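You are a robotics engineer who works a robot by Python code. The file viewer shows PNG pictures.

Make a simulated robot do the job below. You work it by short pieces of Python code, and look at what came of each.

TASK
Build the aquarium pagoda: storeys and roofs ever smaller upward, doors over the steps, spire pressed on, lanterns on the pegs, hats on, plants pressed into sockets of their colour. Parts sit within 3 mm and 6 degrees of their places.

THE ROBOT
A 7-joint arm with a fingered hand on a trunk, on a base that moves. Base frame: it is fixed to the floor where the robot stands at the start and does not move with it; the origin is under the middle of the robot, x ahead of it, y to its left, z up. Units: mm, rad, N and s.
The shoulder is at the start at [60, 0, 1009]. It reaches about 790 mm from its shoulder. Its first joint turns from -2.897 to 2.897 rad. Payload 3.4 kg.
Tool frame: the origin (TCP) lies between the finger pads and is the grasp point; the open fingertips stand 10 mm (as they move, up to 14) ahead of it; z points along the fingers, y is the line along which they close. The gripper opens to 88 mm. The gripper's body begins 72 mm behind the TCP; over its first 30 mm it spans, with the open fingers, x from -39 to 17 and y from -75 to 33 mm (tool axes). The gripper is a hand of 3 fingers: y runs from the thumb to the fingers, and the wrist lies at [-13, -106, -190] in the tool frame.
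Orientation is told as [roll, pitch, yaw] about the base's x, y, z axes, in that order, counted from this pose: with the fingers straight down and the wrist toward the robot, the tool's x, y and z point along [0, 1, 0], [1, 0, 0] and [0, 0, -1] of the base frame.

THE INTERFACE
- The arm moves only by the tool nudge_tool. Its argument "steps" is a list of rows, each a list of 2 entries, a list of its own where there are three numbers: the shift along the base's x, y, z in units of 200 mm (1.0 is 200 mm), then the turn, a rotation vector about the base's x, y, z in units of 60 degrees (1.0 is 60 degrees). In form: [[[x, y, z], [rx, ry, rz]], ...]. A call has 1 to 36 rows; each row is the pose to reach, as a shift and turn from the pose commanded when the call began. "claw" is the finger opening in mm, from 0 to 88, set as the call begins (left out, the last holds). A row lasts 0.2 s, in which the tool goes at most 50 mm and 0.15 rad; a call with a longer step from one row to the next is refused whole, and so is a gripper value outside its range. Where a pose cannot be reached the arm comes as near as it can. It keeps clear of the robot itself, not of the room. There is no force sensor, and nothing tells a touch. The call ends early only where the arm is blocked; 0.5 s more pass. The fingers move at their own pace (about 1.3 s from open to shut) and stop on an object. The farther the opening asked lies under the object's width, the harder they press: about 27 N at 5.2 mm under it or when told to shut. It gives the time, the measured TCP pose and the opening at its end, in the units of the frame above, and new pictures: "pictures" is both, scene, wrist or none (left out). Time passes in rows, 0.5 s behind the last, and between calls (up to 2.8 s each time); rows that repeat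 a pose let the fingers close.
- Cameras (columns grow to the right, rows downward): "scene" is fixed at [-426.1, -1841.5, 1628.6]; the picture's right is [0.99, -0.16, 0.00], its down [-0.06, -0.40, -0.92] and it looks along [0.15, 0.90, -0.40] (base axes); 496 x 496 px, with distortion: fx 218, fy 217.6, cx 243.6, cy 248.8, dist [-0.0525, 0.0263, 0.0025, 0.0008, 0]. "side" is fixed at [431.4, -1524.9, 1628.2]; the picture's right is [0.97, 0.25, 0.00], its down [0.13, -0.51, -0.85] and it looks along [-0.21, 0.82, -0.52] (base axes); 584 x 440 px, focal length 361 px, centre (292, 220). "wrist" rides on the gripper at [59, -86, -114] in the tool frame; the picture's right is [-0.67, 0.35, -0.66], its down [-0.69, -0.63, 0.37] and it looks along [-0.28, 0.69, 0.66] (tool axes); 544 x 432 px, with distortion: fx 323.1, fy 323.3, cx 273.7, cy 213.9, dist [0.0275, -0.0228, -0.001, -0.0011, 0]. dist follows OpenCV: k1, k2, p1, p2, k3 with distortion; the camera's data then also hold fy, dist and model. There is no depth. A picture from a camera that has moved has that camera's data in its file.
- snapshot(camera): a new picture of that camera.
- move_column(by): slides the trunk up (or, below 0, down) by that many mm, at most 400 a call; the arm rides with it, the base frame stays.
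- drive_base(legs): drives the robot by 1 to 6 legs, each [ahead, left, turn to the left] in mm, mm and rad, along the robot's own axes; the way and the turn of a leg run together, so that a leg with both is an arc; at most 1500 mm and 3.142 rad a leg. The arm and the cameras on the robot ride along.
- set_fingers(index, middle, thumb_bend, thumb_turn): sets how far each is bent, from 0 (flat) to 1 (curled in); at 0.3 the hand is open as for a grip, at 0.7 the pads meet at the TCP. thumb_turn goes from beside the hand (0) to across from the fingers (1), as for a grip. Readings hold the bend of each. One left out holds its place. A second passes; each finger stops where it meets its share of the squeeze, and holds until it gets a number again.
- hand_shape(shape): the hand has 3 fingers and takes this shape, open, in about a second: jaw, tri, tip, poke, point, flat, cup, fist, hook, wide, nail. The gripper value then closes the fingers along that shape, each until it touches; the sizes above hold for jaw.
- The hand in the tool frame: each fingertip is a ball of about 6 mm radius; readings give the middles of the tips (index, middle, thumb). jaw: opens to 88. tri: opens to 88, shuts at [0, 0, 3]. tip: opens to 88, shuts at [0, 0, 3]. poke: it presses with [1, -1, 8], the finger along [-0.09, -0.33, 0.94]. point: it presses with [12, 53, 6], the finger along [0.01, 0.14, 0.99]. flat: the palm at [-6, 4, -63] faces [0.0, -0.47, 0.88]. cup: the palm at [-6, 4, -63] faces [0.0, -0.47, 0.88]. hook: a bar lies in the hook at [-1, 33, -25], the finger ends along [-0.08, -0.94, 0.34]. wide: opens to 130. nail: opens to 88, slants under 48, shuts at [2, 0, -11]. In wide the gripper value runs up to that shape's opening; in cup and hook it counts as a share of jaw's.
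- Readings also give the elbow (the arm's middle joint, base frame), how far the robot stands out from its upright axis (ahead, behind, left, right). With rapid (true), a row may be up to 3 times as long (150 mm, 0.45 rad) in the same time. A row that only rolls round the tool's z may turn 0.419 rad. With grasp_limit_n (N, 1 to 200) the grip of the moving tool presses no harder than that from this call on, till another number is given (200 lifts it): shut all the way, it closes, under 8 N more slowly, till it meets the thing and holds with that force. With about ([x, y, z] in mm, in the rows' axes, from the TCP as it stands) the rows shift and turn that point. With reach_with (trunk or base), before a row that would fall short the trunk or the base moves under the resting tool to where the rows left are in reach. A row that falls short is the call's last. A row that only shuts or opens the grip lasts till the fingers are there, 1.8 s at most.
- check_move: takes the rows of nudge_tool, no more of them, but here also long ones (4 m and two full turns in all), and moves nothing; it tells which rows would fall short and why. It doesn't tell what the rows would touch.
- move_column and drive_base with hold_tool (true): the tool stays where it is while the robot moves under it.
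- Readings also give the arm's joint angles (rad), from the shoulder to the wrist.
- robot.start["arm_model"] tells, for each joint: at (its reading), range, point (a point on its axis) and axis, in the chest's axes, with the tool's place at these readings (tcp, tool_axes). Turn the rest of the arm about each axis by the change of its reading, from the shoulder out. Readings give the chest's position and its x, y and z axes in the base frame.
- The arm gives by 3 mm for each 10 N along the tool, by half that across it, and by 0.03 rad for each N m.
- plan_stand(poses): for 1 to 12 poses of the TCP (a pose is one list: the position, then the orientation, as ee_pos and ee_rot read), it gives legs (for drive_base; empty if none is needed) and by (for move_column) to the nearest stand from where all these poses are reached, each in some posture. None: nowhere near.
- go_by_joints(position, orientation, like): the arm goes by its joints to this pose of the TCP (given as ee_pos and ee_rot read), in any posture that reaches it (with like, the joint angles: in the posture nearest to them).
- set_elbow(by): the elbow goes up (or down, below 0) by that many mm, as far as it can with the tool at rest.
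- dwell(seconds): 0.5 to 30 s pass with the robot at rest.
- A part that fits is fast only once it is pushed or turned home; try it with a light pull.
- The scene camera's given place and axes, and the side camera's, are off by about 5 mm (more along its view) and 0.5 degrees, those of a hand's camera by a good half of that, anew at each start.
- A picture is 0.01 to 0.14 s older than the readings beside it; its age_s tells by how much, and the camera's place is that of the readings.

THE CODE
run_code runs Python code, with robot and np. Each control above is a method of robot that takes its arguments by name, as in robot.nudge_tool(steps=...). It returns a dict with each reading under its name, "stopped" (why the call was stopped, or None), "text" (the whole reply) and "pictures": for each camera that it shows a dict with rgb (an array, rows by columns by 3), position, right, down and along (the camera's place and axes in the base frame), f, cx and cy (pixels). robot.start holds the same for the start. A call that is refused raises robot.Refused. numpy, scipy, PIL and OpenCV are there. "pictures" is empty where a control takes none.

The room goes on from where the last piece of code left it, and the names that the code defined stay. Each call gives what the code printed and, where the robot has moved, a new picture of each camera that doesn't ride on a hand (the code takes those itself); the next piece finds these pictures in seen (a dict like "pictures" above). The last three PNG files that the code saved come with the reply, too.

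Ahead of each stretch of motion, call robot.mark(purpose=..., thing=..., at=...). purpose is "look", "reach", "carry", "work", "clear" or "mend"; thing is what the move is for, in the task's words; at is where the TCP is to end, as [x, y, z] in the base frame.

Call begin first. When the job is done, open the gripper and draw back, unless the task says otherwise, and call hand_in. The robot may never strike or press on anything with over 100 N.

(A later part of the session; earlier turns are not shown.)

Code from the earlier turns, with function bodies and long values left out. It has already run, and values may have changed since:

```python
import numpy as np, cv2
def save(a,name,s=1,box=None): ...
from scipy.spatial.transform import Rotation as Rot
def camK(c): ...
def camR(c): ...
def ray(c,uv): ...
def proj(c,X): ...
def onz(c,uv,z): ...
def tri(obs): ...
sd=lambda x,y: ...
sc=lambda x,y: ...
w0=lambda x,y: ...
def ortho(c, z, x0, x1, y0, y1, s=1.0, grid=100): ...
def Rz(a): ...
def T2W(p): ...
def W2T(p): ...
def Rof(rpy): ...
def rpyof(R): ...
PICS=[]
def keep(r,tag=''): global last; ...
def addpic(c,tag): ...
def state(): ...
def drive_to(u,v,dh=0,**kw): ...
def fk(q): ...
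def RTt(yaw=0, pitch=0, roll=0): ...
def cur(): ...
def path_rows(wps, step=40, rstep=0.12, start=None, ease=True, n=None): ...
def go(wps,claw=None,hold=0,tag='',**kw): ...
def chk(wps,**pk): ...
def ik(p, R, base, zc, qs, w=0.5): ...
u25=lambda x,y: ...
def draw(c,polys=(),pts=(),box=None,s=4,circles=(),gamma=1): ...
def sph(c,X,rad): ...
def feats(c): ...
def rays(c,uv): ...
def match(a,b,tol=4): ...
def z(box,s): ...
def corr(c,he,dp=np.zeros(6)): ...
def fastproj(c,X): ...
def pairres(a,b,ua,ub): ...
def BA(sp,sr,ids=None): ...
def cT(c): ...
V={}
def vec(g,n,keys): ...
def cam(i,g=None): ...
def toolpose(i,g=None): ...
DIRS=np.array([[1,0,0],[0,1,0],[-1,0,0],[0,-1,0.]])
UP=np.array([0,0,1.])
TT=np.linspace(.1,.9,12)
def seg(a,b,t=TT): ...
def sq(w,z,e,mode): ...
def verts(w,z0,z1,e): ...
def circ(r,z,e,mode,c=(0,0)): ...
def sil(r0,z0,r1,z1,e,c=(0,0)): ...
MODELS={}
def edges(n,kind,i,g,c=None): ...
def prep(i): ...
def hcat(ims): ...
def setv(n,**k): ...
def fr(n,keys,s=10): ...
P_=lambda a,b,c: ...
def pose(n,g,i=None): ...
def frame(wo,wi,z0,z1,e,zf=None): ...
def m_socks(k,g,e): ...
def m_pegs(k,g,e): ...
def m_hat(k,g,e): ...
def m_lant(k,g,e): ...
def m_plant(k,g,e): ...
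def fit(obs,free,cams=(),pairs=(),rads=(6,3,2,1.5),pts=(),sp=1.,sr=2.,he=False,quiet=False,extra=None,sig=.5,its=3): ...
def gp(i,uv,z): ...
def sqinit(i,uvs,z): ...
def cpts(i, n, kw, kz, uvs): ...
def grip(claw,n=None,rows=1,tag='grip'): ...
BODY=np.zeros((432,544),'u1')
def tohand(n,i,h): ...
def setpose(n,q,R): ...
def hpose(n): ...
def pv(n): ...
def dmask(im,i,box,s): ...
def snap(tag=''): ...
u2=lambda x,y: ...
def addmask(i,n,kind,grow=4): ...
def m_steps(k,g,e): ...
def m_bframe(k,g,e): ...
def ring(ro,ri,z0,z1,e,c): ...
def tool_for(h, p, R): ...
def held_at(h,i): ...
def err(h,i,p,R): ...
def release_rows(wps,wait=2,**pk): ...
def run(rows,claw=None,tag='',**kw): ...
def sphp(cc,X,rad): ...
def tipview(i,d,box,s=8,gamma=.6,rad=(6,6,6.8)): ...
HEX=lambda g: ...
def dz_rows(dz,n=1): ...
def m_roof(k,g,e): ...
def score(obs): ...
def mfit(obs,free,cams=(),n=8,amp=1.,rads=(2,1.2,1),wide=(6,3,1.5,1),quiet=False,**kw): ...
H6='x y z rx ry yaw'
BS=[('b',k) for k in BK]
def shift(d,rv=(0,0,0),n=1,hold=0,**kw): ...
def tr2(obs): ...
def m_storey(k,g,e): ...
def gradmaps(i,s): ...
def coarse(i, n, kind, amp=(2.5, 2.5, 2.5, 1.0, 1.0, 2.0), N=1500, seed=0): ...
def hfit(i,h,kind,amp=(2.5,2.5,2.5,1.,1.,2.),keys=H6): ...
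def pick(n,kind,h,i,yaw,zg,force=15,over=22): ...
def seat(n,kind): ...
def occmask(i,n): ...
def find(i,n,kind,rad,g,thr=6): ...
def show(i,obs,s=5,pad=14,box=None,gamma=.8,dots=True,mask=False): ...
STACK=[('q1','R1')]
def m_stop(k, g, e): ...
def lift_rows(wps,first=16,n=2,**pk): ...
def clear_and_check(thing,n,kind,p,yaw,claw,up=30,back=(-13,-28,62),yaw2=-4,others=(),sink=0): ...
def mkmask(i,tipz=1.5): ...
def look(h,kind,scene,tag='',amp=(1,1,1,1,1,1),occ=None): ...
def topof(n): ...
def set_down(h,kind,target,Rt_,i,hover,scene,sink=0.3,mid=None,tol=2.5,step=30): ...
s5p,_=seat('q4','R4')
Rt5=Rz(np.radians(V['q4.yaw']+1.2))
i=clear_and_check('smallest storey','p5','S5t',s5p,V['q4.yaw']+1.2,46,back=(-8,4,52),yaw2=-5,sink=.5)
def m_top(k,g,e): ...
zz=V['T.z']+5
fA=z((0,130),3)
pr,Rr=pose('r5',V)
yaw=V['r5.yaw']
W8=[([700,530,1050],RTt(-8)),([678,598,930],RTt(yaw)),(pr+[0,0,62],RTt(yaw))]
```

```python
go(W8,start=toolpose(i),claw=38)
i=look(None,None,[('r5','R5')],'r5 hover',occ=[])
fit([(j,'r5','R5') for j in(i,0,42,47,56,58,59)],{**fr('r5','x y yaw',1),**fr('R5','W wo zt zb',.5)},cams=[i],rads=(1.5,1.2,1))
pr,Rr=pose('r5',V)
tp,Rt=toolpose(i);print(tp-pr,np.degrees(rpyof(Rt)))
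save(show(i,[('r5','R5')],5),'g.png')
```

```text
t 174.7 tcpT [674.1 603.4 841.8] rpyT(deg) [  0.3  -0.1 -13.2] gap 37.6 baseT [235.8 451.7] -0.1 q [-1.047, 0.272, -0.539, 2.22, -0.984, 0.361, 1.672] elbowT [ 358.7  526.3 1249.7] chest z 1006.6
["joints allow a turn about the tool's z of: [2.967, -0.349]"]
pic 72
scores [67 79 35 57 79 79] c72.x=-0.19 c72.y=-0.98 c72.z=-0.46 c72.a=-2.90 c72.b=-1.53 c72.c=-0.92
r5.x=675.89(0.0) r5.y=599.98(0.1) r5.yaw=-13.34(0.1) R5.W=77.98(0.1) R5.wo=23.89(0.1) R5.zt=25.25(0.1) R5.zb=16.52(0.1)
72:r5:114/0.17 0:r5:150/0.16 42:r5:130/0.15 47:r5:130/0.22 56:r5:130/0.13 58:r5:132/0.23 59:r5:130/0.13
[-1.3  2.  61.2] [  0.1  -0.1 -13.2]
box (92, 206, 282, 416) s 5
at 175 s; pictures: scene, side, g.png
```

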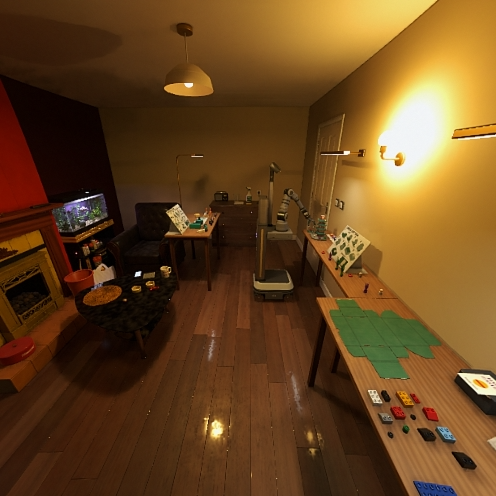

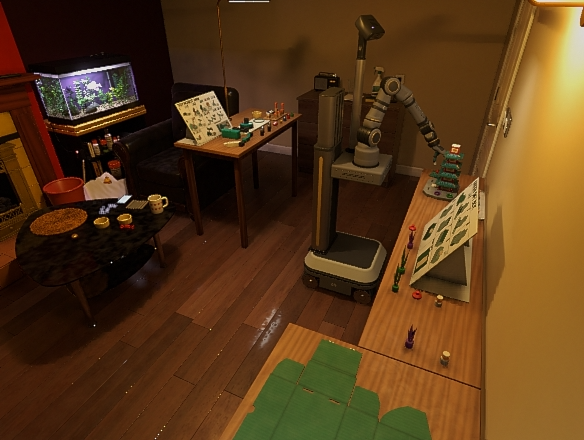

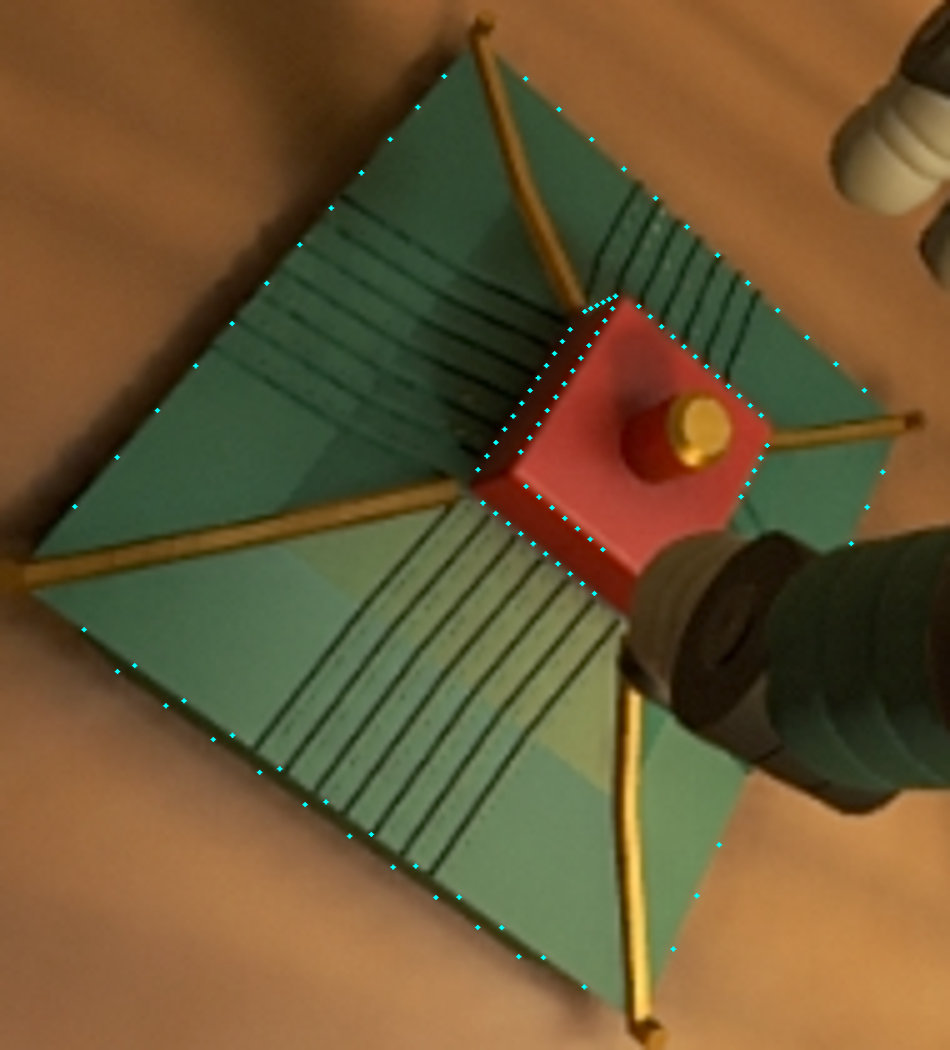

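```python
def pick(n,kind,h,i,yaw,zg,force=15,over=22,dy=0,keys=H6):
    p,R=pose(n,V);Rg=RTt(yaw);p=p+Rz(np.radians(yaw))@np.array([0,dy,0])
    go([(p+[0,0,zg+over],Rg),(p+[0,0,zg],Rg)],start=toolpose(i),step=25)
    r=grip(0,force)
    c=snap(n+' held');j=c['i']
    a=(V.get(n+'.yaw',yaw)-yaw+45)%90-45
    setv(h,x=-.8,y=-dy,z=-zg,rx=0,ry=0,yaw=a)
    hfit(j,h,kind,keys=keys)
    return j
i=pick('r5','R5','H10',72,V['r5.yaw'],24,force=12,over=14,dy=1.5)
V['p5.z']=V['q4.z']+V['R.zf']
t5=topof('p5')-[0,0,4.4];t5[0]-=.7;t5[1]+=.3
robot.mark(purpose='carry',thing='top roof',at=T2W(t5+[0,0,24]).tolist())
p,R=cur()
run(lift_rows([(p+[0,0,80],R),([692,570,1050],RTt(-7)),([724,440,1092],RTt(-4))]))
i=look('H10','R5',BS+STACK[:6],'r5 approach')
save(show(i,[('H10','R5')]+STACK+BS,2,box=(0,0,544,432)),'f.png')
```

```text
t 175.6 tcpT [674.6 599.9 806.6] rpyT(deg) [  0.3  -0.1 -13.2] gap 37.6 baseT [235.8 451.7] -0.1 q [-1.115, 0.424, -0.625, 2.224, -1.119, 0.234, 1.885] elbowT [ 369.5  560.1 1232.2] chest z 1006.6
["joints allow a turn about the tool's z of: [2.967, -6.283]"]
t 177.0 tcpT [674.6 600.1 806.3] rpyT(deg) [  0.3  -0.1 -13.2] gap 20.9 baseT [235.8 451.7] -0.1 q [-1.117, 0.426, -0.625, 2.224, -1.121, 0.234, 1.887] elbowT [ 369.5  560.1 1232.2] chest z 1006.6
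[[5.5, 13.0, 2.9], [-8.9, 15.1, 3.2], [0.2, -17.5, 1.7]] [0.64, 0.63, 0.59, 1.0]
pic 73
H10 scores [11, 54, 54, 54] H10.x=-3.02 H10.y=0.55 H10.z=-23.94 H10.rx=0.73 H10.ry=0.79 H10.yaw=2.73
t 180.1 tcpT [ 726.4  439.  1090.4] rpyT(deg) [-0.2  0.3 -3.8] gap 17.7 baseT [235.8 451.7] -0.1 q [-0.817, -0.122, -0.798, 1.723, -0.168, 0.869, 0.129] elbowT [ 308.4  427.2 1269.9] chest z 1006.6
pic 74
H10 scores [49, 49, 50, 50] H10.x=-3.23 H10.y=0.59 H10.z=-24.37 H10.rx=0.65 H10.ry=2.14 H10.yaw=1.39
scores [ 71 157 144 143 157 157] c74.x=2.04 c74.y=0.41 c74.z=-0.72 c74.a=-1.81 c74.b=0.56 c74.c=0.06
box (0, 0, 544, 432) s 2
at 180 s; pictures: scene, side, f.png
```

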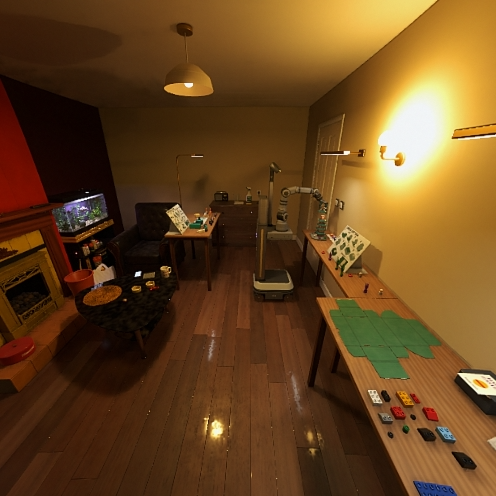

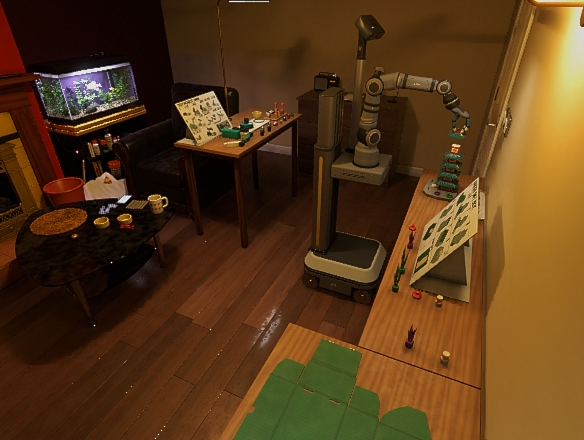

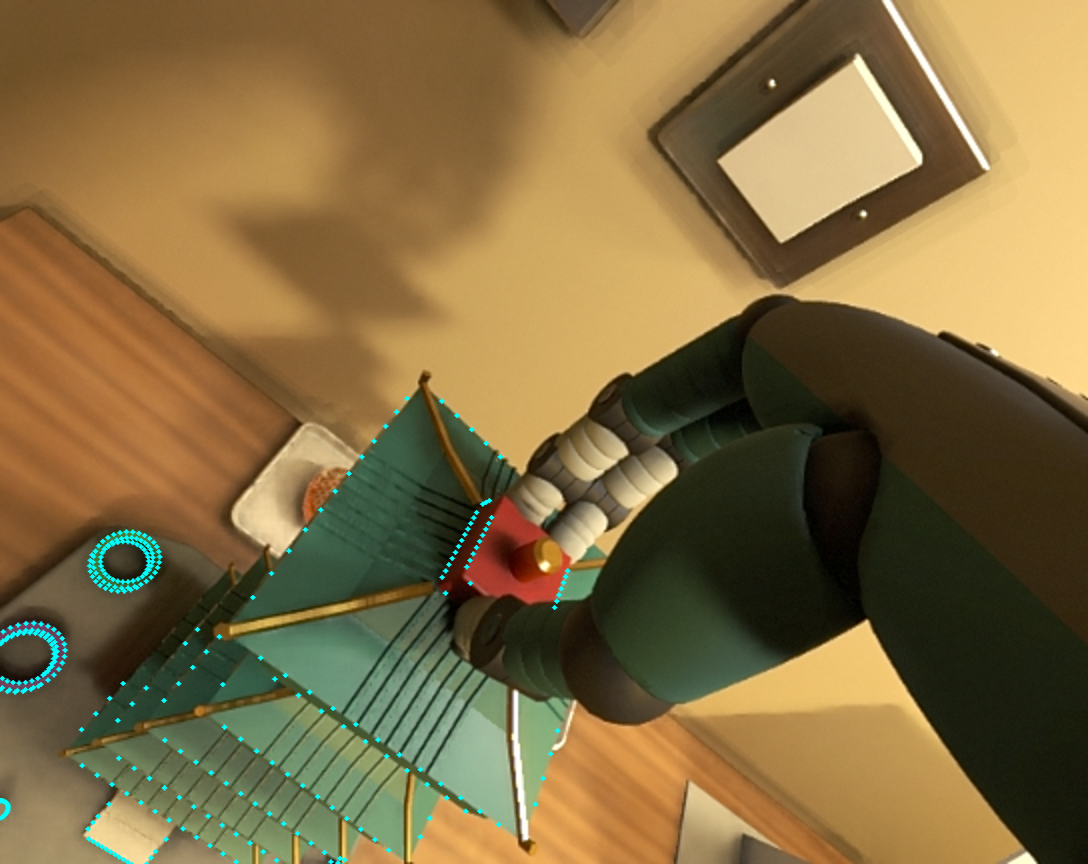

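```python
def m_rods(k,g,e):
    # gold hip rods: two silhouette lines of the outer, straight part
    out=[];k=k[:2]
    for j in range(4):
        d=DIRS[j]+DIRS[(j+1)%4];a=d*(g[k+'.W']/2-g['ROD.d0'])+UP*g['ROD.z0'];b=d*(g[k+'.W']/2-g['ROD.d1'])+UP*g['ROD.z1']
        n=np.cross(b-a,e-(a+b)/2);n/=np.linalg.norm(n)
        for s in(1,-1):
            P,T=seg(a+s*n*g['ROD.r'],b+s*n*g['ROD.r'],TT[::2]);out.append((P,T,np.full(len(P),(e@d)>-30)))
    return out
MODELS['R5x']=lambda k,g,e:m_top('R5',g,e)+m_rods('R5',g,e)
setv('ROD',d0=1,z0=6,d1=12,z1=9.5,r=1.1)
fit([(j,'r5','R5x') for j in(72,59,56,47)],fr('ROD','z0 z1 r',1.5),rads=(2,1.2,1))
def mkmask(i,tipz=1.5):
    c=PICS[i];ft=np.array(c['read']['fingertips']);cc=cam(i);tp,Rt=toolpose(i);u=fastproj(cc,tp+(ft+[0,0,1.5])@Rt.T)
    uf=fastproj(cc,tp+(ft+([0,0,0] if tipz>0 else [0,5,-11]))@Rt.T)
    m=BODY.copy();a=np.linspace(0,6.28,20)
    cir=lambda p,r:np.c_[p[0]+r*np.cos(a),p[1]+r*np.sin(a)]
    mid=fastproj(cc,tp+Rt@(ft[2]*[1,.75,0]+[0,-14,-14]))[0];kn=fastproj(cc,tp+Rt@(ft[0]*[1,.6,0]+[0,24,-22]))[0]
    for P in([cir(u[2],19),cir(mid,24)],[cir(mid,24),cir((310,333),33)],[cir(uf[0],13),cir(kn,18)],[cir(kn,18),cir((370,182),24)],[cir(uf[1],13),cir((335,228),14)]):
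        cv2.fillConvexPoly(m,cv2.convexHull(np.vstack(P).astype('f4')).astype('i4'),255)
    c['mask']=m;return m
for j in(73,74): mkmask(j);hfit(j,'H10','R5x')
save(show(74,[('H10','R5x')],4,mask=True),'f.png')
```

```text
ROD.z0=6.11(0.2) ROD.z1=9.40(0.2) ROD.r=0.73(0.0)
72:r5:150/0.17 59:r5:154/0.13 56:r5:152/0.13 47:r5:153/0.21
H10 scores [67, 84, 84, 66] H10.x=-3.03 H10.y=0.55 H10.z=-23.92 H10.rx=0.68 H10.ry=0.84 H10.yaw=2.67
H10 scores [59, 77, 76, 77] H10.x=-3.19 H10.y=0.56 H10.z=-24.34 H10.rx=0.50 H10.ry=1.95 H10.yaw=1.20
box (107, 179, 315, 427) s 4
at 180 s; pictures: f.png
```

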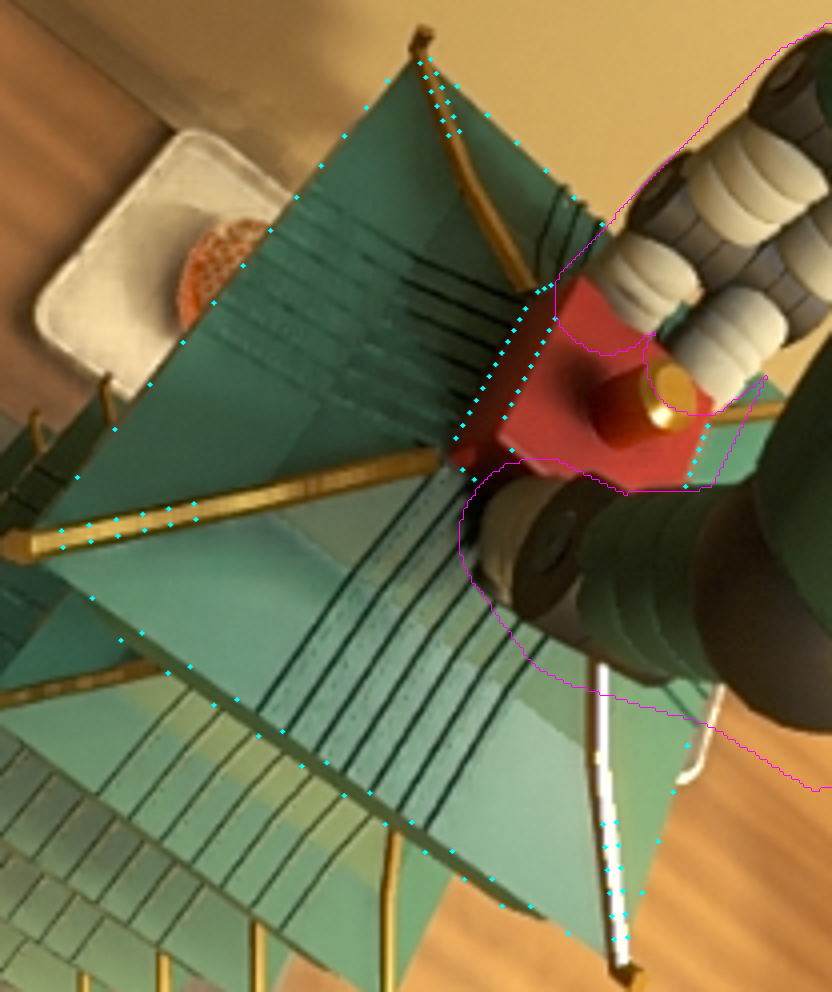

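```python
R5_=Rz(np.radians(V['p5.yaw']+1.2))
i,ok=set_down('H10','R5x',t5,R5_,74,14,BS+STACK[1:7],mid=8,sink=.2)
save(show(i,[('H10','R5x')]+STACK+BS,2,box=(0,100,400,432)),'f.png')
```

```text
t 181.0 tcpT [ 731.   411.3 1060.7] rpyT(deg) [-0.1 -2.1 -5.8] gap 17.7 baseT [235.8 451.7] -0.1 q [-0.867, -0.14, -0.918, 1.834, -0.188, 0.716, 0.117] elbowT [ 306.9  419.4 1269. ] chest z 1006.5
["joints allow a turn about the tool's z of: [2.094, -0.349]"]
pic 75
H10 scores [76, 76, 76, 77] H10.x=-3.21 H10.y=0.60 H10.z=-24.33 H10.rx=0.51 H10.ry=2.01 H10.yaw=1.22
scores [105 106  95  96 106 106] c75.x=0.90 c75.y=-0.56 c75.z=-0.65 c75.a=0.23 c75.b=2.45 c75.c=0.41
held - target [ 0.5  1.1 13.9] rot [ 0.4 -0.   0.1] cam corr [ 0.9 -0.6 -0.7  0.2  2.5  0.4]
t 181.9 tcpT [ 730.6  409.2 1046.6] rpyT(deg) [-0.6 -2.2 -6.2] gap 17.9 baseT [235.8 451.7] -0.1 q [-0.853, -0.136, -0.908, 1.876, -0.209, 0.672, 0.14] elbowT [ 307.7  423.1 1267.1] chest z 1006.5
["joints allow a turn about the tool's z of: [2.269, -0.349]"]
pic 76
H10 scores [34, 81, 81, 81] H10.x=-3.62 H10.y=1.86 H10.z=-23.95 H10.rx=2.00 H10.ry=2.39 H10.yaw=-1.53
scores [ 93 105  83  88 105 105] c76.x=1.30 c76.y=-0.48 c76.z=-0.08 c76.a=0.10 c76.b=3.95 c76.c=-0.42
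held - target [-0.3  0.4  1. ] rot [ 1.4  0.3 -3.1] cam corr [ 1.3 -0.5 -0.1  0.1  3.9 -0.4]
box (0, 100, 400, 432) s 2
at 182 s; pictures: scene, side, f.png
```

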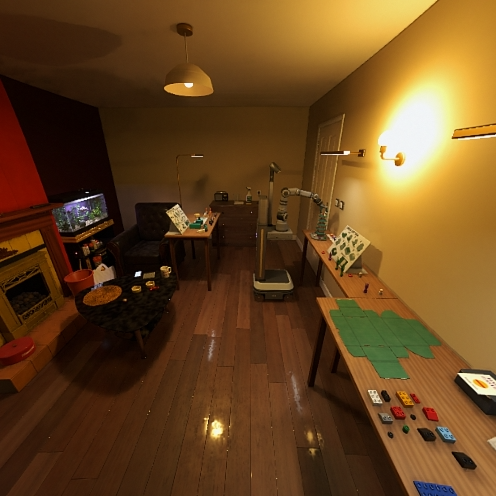

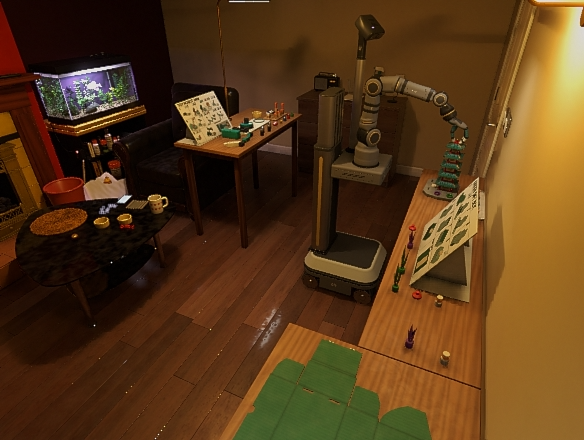

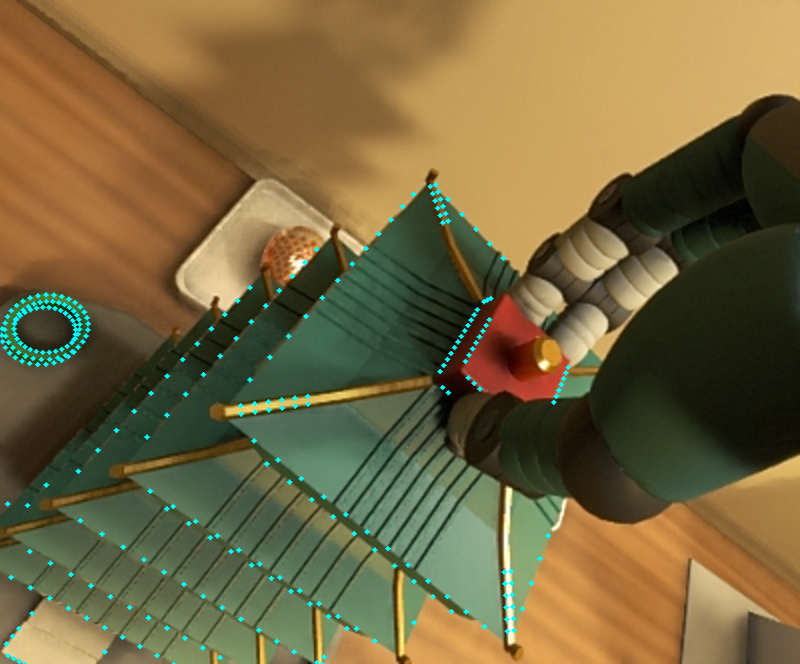

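```python
tg,Rg=tool_for('H10',t5+[0,0,0],R5_)
tp,Rt=toolpose(76);print(tg-tp,np.degrees(Rot.from_matrix(Rg@Rt.T).as_rotvec()))
robot.mark(purpose='work',thing='top roof',at=T2W(tg).tolist())
go([(tg,Rg)],start=toolpose(76),n=2)
i=look('H10','R5x',BS+STACK[1:7],'r5 seated');err('H10',i,t5,R5_)
```

```text
[ 0.3  0.3 -0.9] [-1.4 -0.3  3.1]
t 182.6 tcpT [ 729.8  410.5 1047.5] rpyT(deg) [-1.7 -2.4 -3.3] gap 18.1 baseT [235.8 451.7] -0.1 q [-0.867, -0.138, -0.925, 1.878, -0.185, 0.663, 0.063] elbowT [ 307.4  420.6 1267.8] chest z 1006.5
["joints allow a turn about the tool's z of: [2.269, -0.349]"]
pic 77
H10 scores [77, 78, 78, 77] H10.x=-3.51 H10.y=2.05 H10.z=-23.72 H10.rx=3.11 H10.ry=2.82 H10.yaw=-1.42
scores [ 92 105  89  90 105 105] c77.x=2.40 c77.y=-0.20 c77.z=0.41 c77.a=-0.17 c77.b=4.58 c77.c=-0.88
held - target [-0.1  0.7  0.6] rot [ 1.3  0.6 -0.1] cam corr [ 2.4 -0.2  0.4 -0.2  4.6 -0.9]
at 183 s; pictures: scene, side
```

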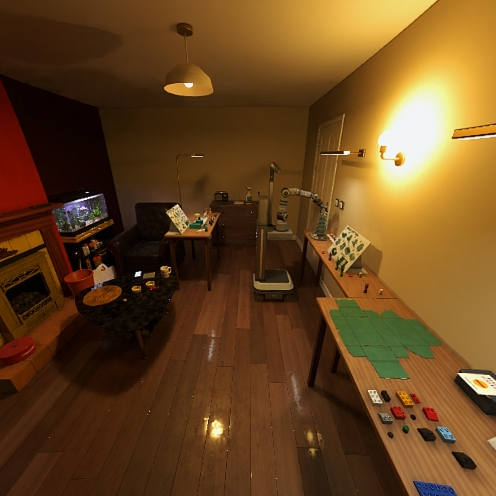

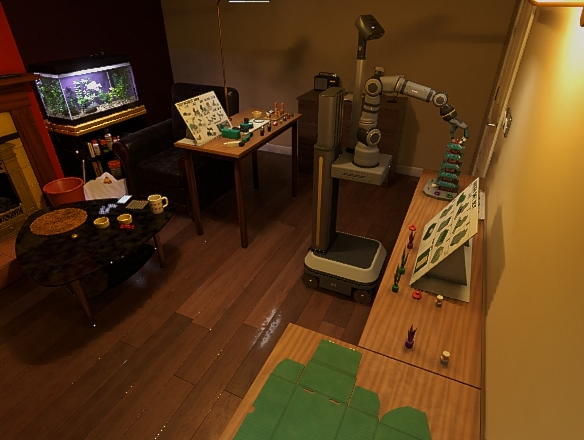

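```python
i=clear_and_check('top roof','q5','R5x',t5,V['p5.yaw']+1.2,38,up=32,back=(-10,-25,62),sink=0)
save(show(i,STACK+BS,3,box=(0,130,340,432)),'f.png')
save(hcat([draw(PICS[33],box=(315,340,395,400),s=7),draw(PICS[10],box=(360,400,425,432),s=7),draw(PICS[2],box=(150,200,190,240),s=10)]),'g.png')
```

```text
t 184.9 tcpT [ 720.   385.3 1108.9] rpyT(deg) [ 0.2 -0.2 -3.7] gap 38.3 baseT [235.8 451.7] -0.1 q [-0.857, -0.145, -0.976, 1.663, -0.082, 0.913, -0.059] elbowT [ 303.4  416.9 1263.6] chest z 1006.5
pic 78
scores [102 127 125 126 126 126] c78.x=1.74 c78.y=-0.68 c78.z=-0.08 c78.a=-1.30 c78.b=1.40 c78.c=-1.28
q5 scores [124, 124, 124, 124] q5.x=729.54 q5.y=409.89 q5.z=1022.88 q5.yaw=-4.83 q5.rx=0.79 q5.ry=0.41
aim [ 729.3  409.7 1022.4] -4.736175724988768
box (0, 130, 340, 432) s 3
at 185 s; pictures: scene, side, f.png, g.png
```

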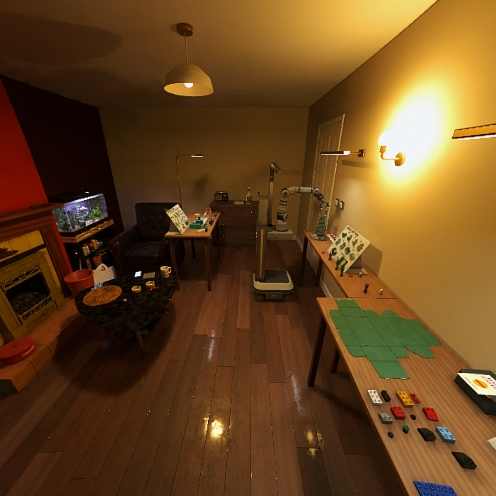

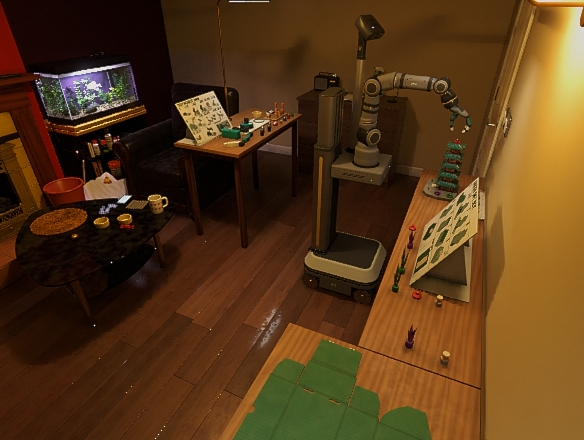

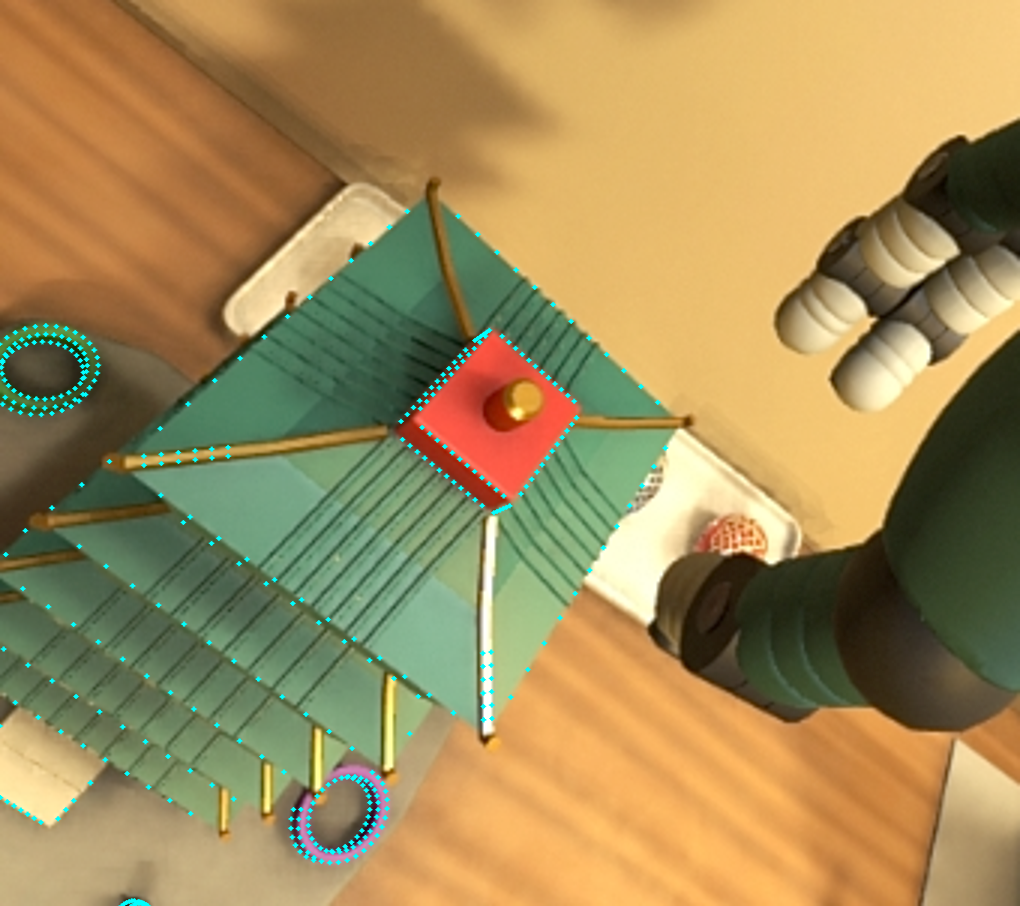

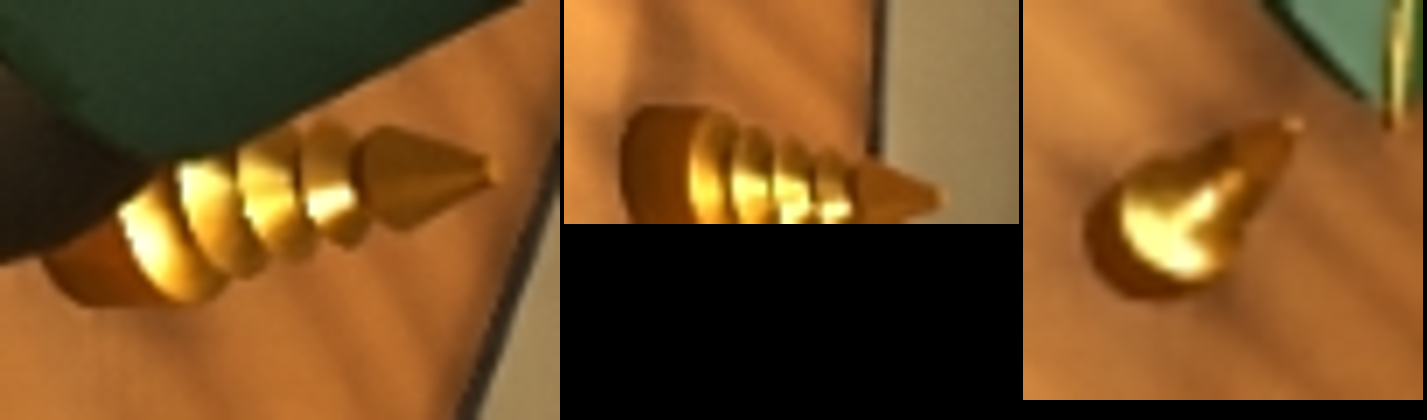

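```python
setv('sp',x=735,y=71.8);ps,_=pose('sp',V)
robot.mark(purpose='reach',thing='spire',at=T2W(ps+[0,0,12]).tolist())
W9=[([715,220,1065],RTt(0)),([728,90,935],RTt(5)),(ps+[-2,4,75],RTt(5))]
chk(W9+[(ps+[0,0,11],RTt(5))],start=toolpose(i))
go(W9,start=toolpose(i),claw=36)
c=snap('spire hover');i=c['i']
save(c['rgb'],'w.png',2)
save(draw(c,box=(160,220,290,330),s=9),'g.png')
```

```text
every row is in reach
fingertips at the last pose, as now bent (base frame): [[761.0, -57.0, 789.0], [760.0, -72.0, 790.0], [710.0, -57.0, 791.0]]
t 188.0 tcpT [733.4  73.8 856.7] rpyT(deg) [-0.3  0.   5. ] gap 36.0 baseT [235.8 451.7] -0.1 q [0.457, 1.018, -0.775, 1.124, 1.367, 1.129, -1.541] elbowT [ 495.4  323.4 1121.3] chest z 1005.2
["joints allow a turn about the tool's z of: [2.269, -0.524]"]
pic 79
at 188 s; pictures: scene, side, w.png, g.png
```

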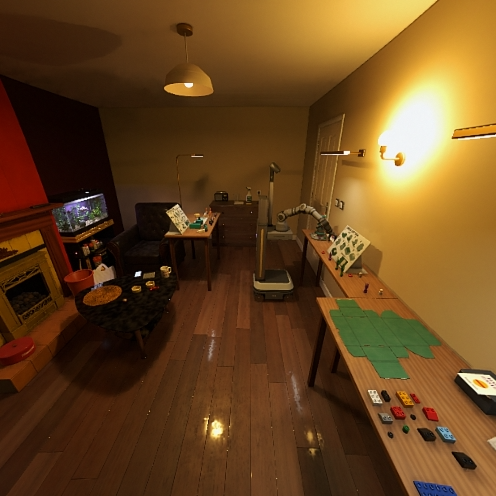

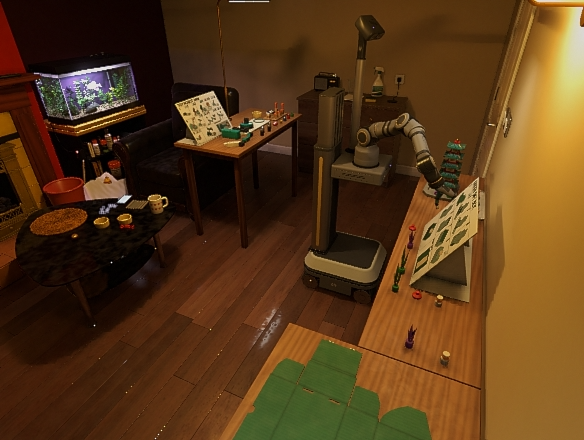

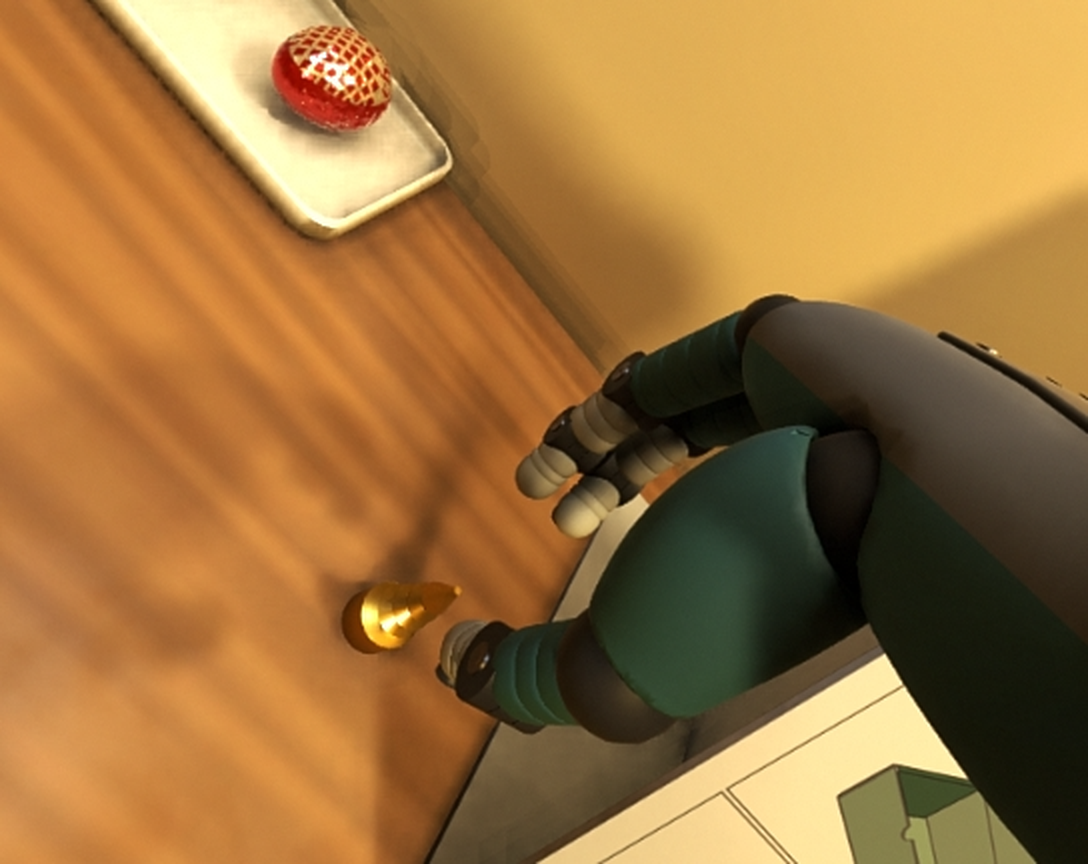

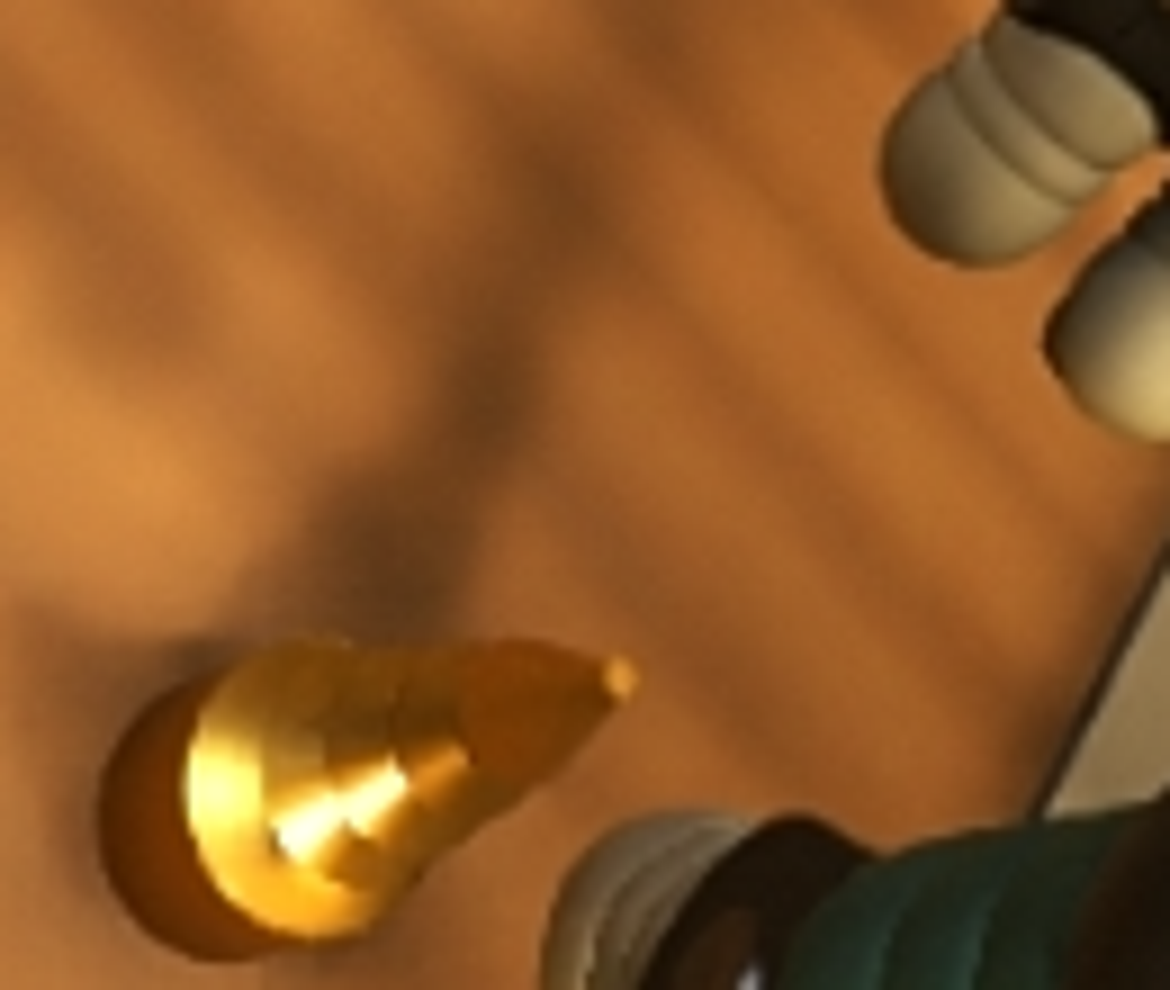

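```python
def m_spire(k,g,e):
    r=g['SP.r'];h=g['SP.h']
    return circ(r,0,e,'front')+circ(r,h,e,'front')+sil(r,0,r,h,e)+sil(g['SP.rc'],g['SP.zc'],g['SP.rt'],g['SP.H'],e)
MODELS['SP']=m_spire
setv('SP',r=9,h=12,rc=4.4,zc=35,rt=.8,H=46.5)
f9=z((160,220),9);tipf=lambda g:[0,0,g['SP.H']]
pts=[(79,'sp',tipf,f9(620,678)),(33,'sp',tipf,z((315,340),7)(493,168)),(10,'sp',tipf,z((360,400),7)(938-564,197)),(2,'sp',tipf,z((150,200),10)(1293-1023,124))]
fit([],{**fr('sp','x y',3),**fr('SP','H',3)},cams=[79],pts=pts,rads=(0,))
fit([(j,'sp','SP') for j in(79,33,10,2)],{**fr('sp','x y',3),**fr('SP','H r h rc zc',1)},cams=[79],pts=pts,rads=(2,1.5,1.2,1))
save(hcat([show(79,[('sp','SP')],9),show(33,[('sp','SP')],9)]),'f.png')
ps,_=pose('sp',V);print(toolpose(79)[0]-ps)
```

```text
sp.x=735.39(0.4) sp.y=71.32(0.5) SP.H=45.64(0.5)

sp.x=735.14(0.1) sp.y=71.41(0.1) SP.H=46.01(0.3) SP.r=9.39(0.1) SP.h=11.99(0.2) SP.rc=4.65(0.4) SP.zc=35.09(0.9)
79:sp:51/0.09 33:sp:30/0.15 10:sp:30/0.19 2:sp:50/0.11
box (156, 276, 242, 340) s 9
box (303, 338, 397, 397) s 9
[-1.3  2.4 76.2]
at 188 s; pictures: f.png
```

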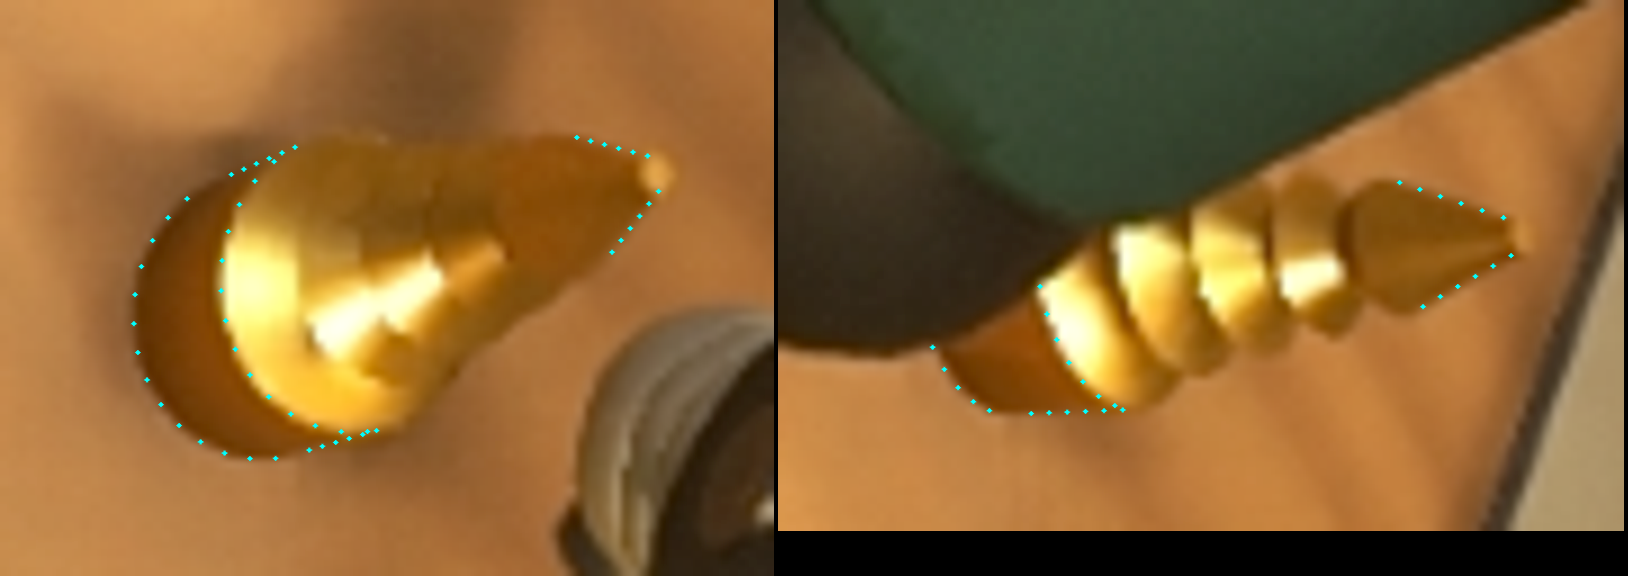

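```python
p=ps+Rz(np.radians(5))@np.array([1,1.5,0]);Rg=RTt(5)
go([(p+[0,0,40],Rg),(p+[0,0,11.8],Rg)],start=toolpose(79),step=25)
c=snap('spire around');i=c['i']
mfit([(i,'sp','SP')],{},cams=[i],n=3);print(toolpose(i)[0]-ps)
r=grip(0,22)
c=snap('spire held');j=c['i']
save(hcat([show(i,[('sp','SP')],6,box=(200,215,330,345)),draw(c,box=(200,215,330,345),s=6)]),'f.png')
```

```text
t 189.2 tcpT [734.6  73.7 791.9] rpyT(deg) [ 0.3 -0.   4.9] gap 36.0 baseT [235.8 451.7] -0.1 q [0.497, 1.121, -0.691, 1.124, 1.424, 1.044, -1.632] elbowT [ 501.1  315.1 1093.8] chest z 1005.2
["joints allow a turn about the tool's z of: [2.269, -0.524]"]
pic 80
scores [30 30  6 30 30] c80.x=-0.28 c80.y=-0.19 c80.z=-0.23 c80.a=0.16 c80.b=-0.20 c80.c=-0.12
[-0.2  3.1 11.5]
t 191.2 tcpT [734.6  73.7 792.1] rpyT(deg) [ 0.3 -0.   4.9] gap 6.9 baseT [235.8 451.7] -0.1 q [0.497, 1.121, -0.691, 1.124, 1.424, 1.042, -1.632] elbowT [ 501.1  315.1 1093.8] chest z 1005.2
[[4.8, 2.9, 1.8], [-8.8, 4.5, 0.7], [-0.4, -4.2, -0.7]] [0.71, 0.71, 0.67, 1.0]
pic 81
box (200, 215, 330, 345) s 6
at 191 s; pictures: scene, side, f.png
```

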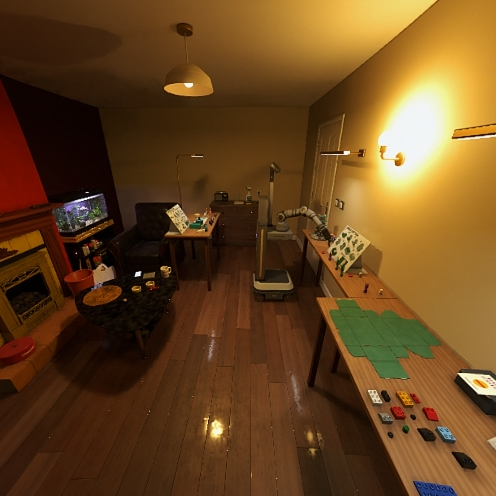

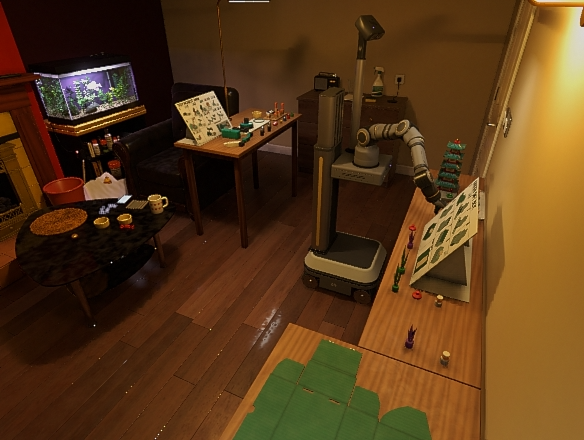

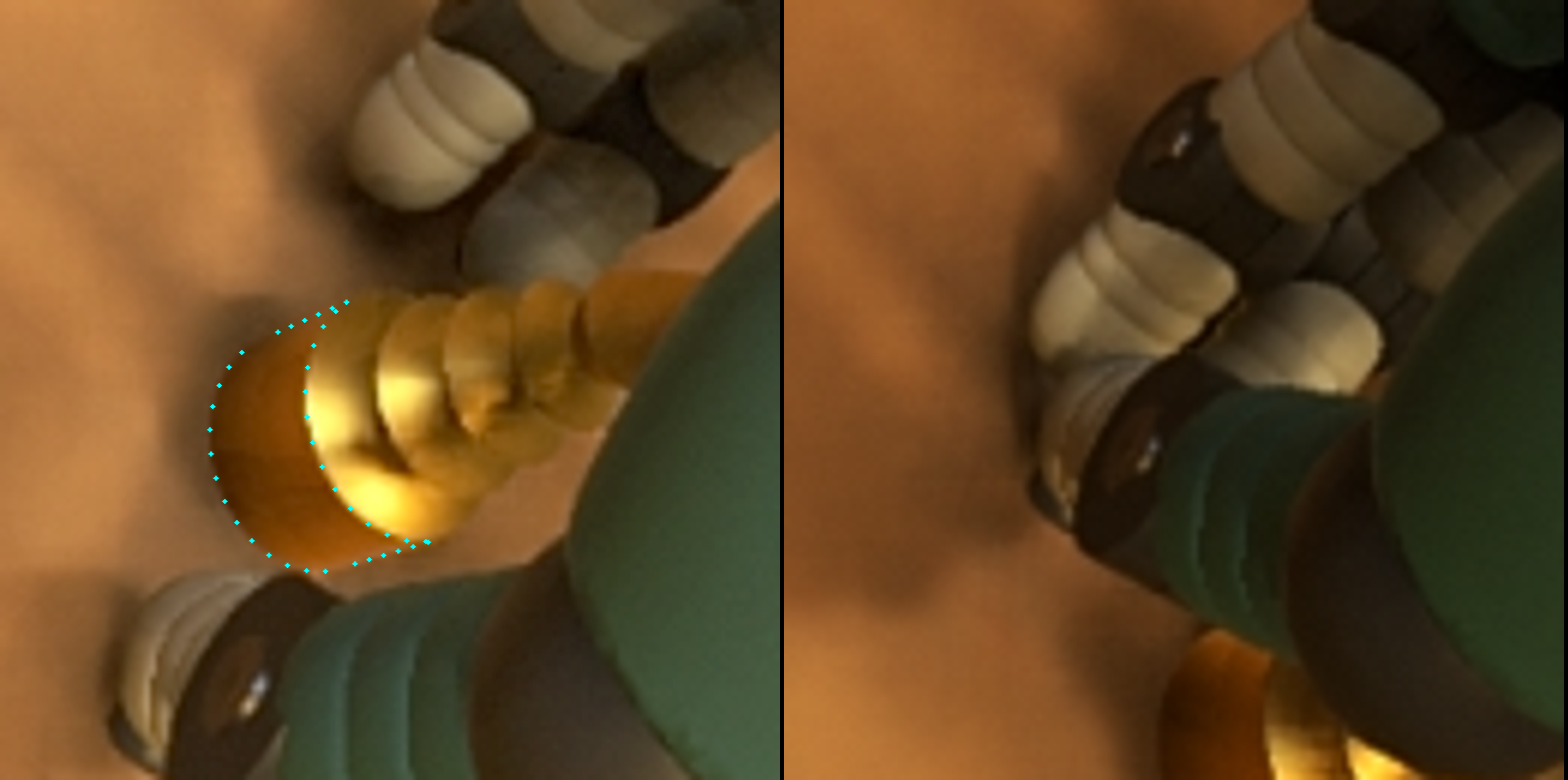

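```python
save(draw(PICS[81],s=2,gamma=.7),'w.png')
save(draw(PICS[81],box=(240,290,400,400),s=8,gamma=.7),'f.png')
s=seen['side'];save(draw(s,box=(400,170,480,240),s=10,gamma=.6),'s.png')
```

```text
at 191 s; pictures: w.png, f.png, s.png
```

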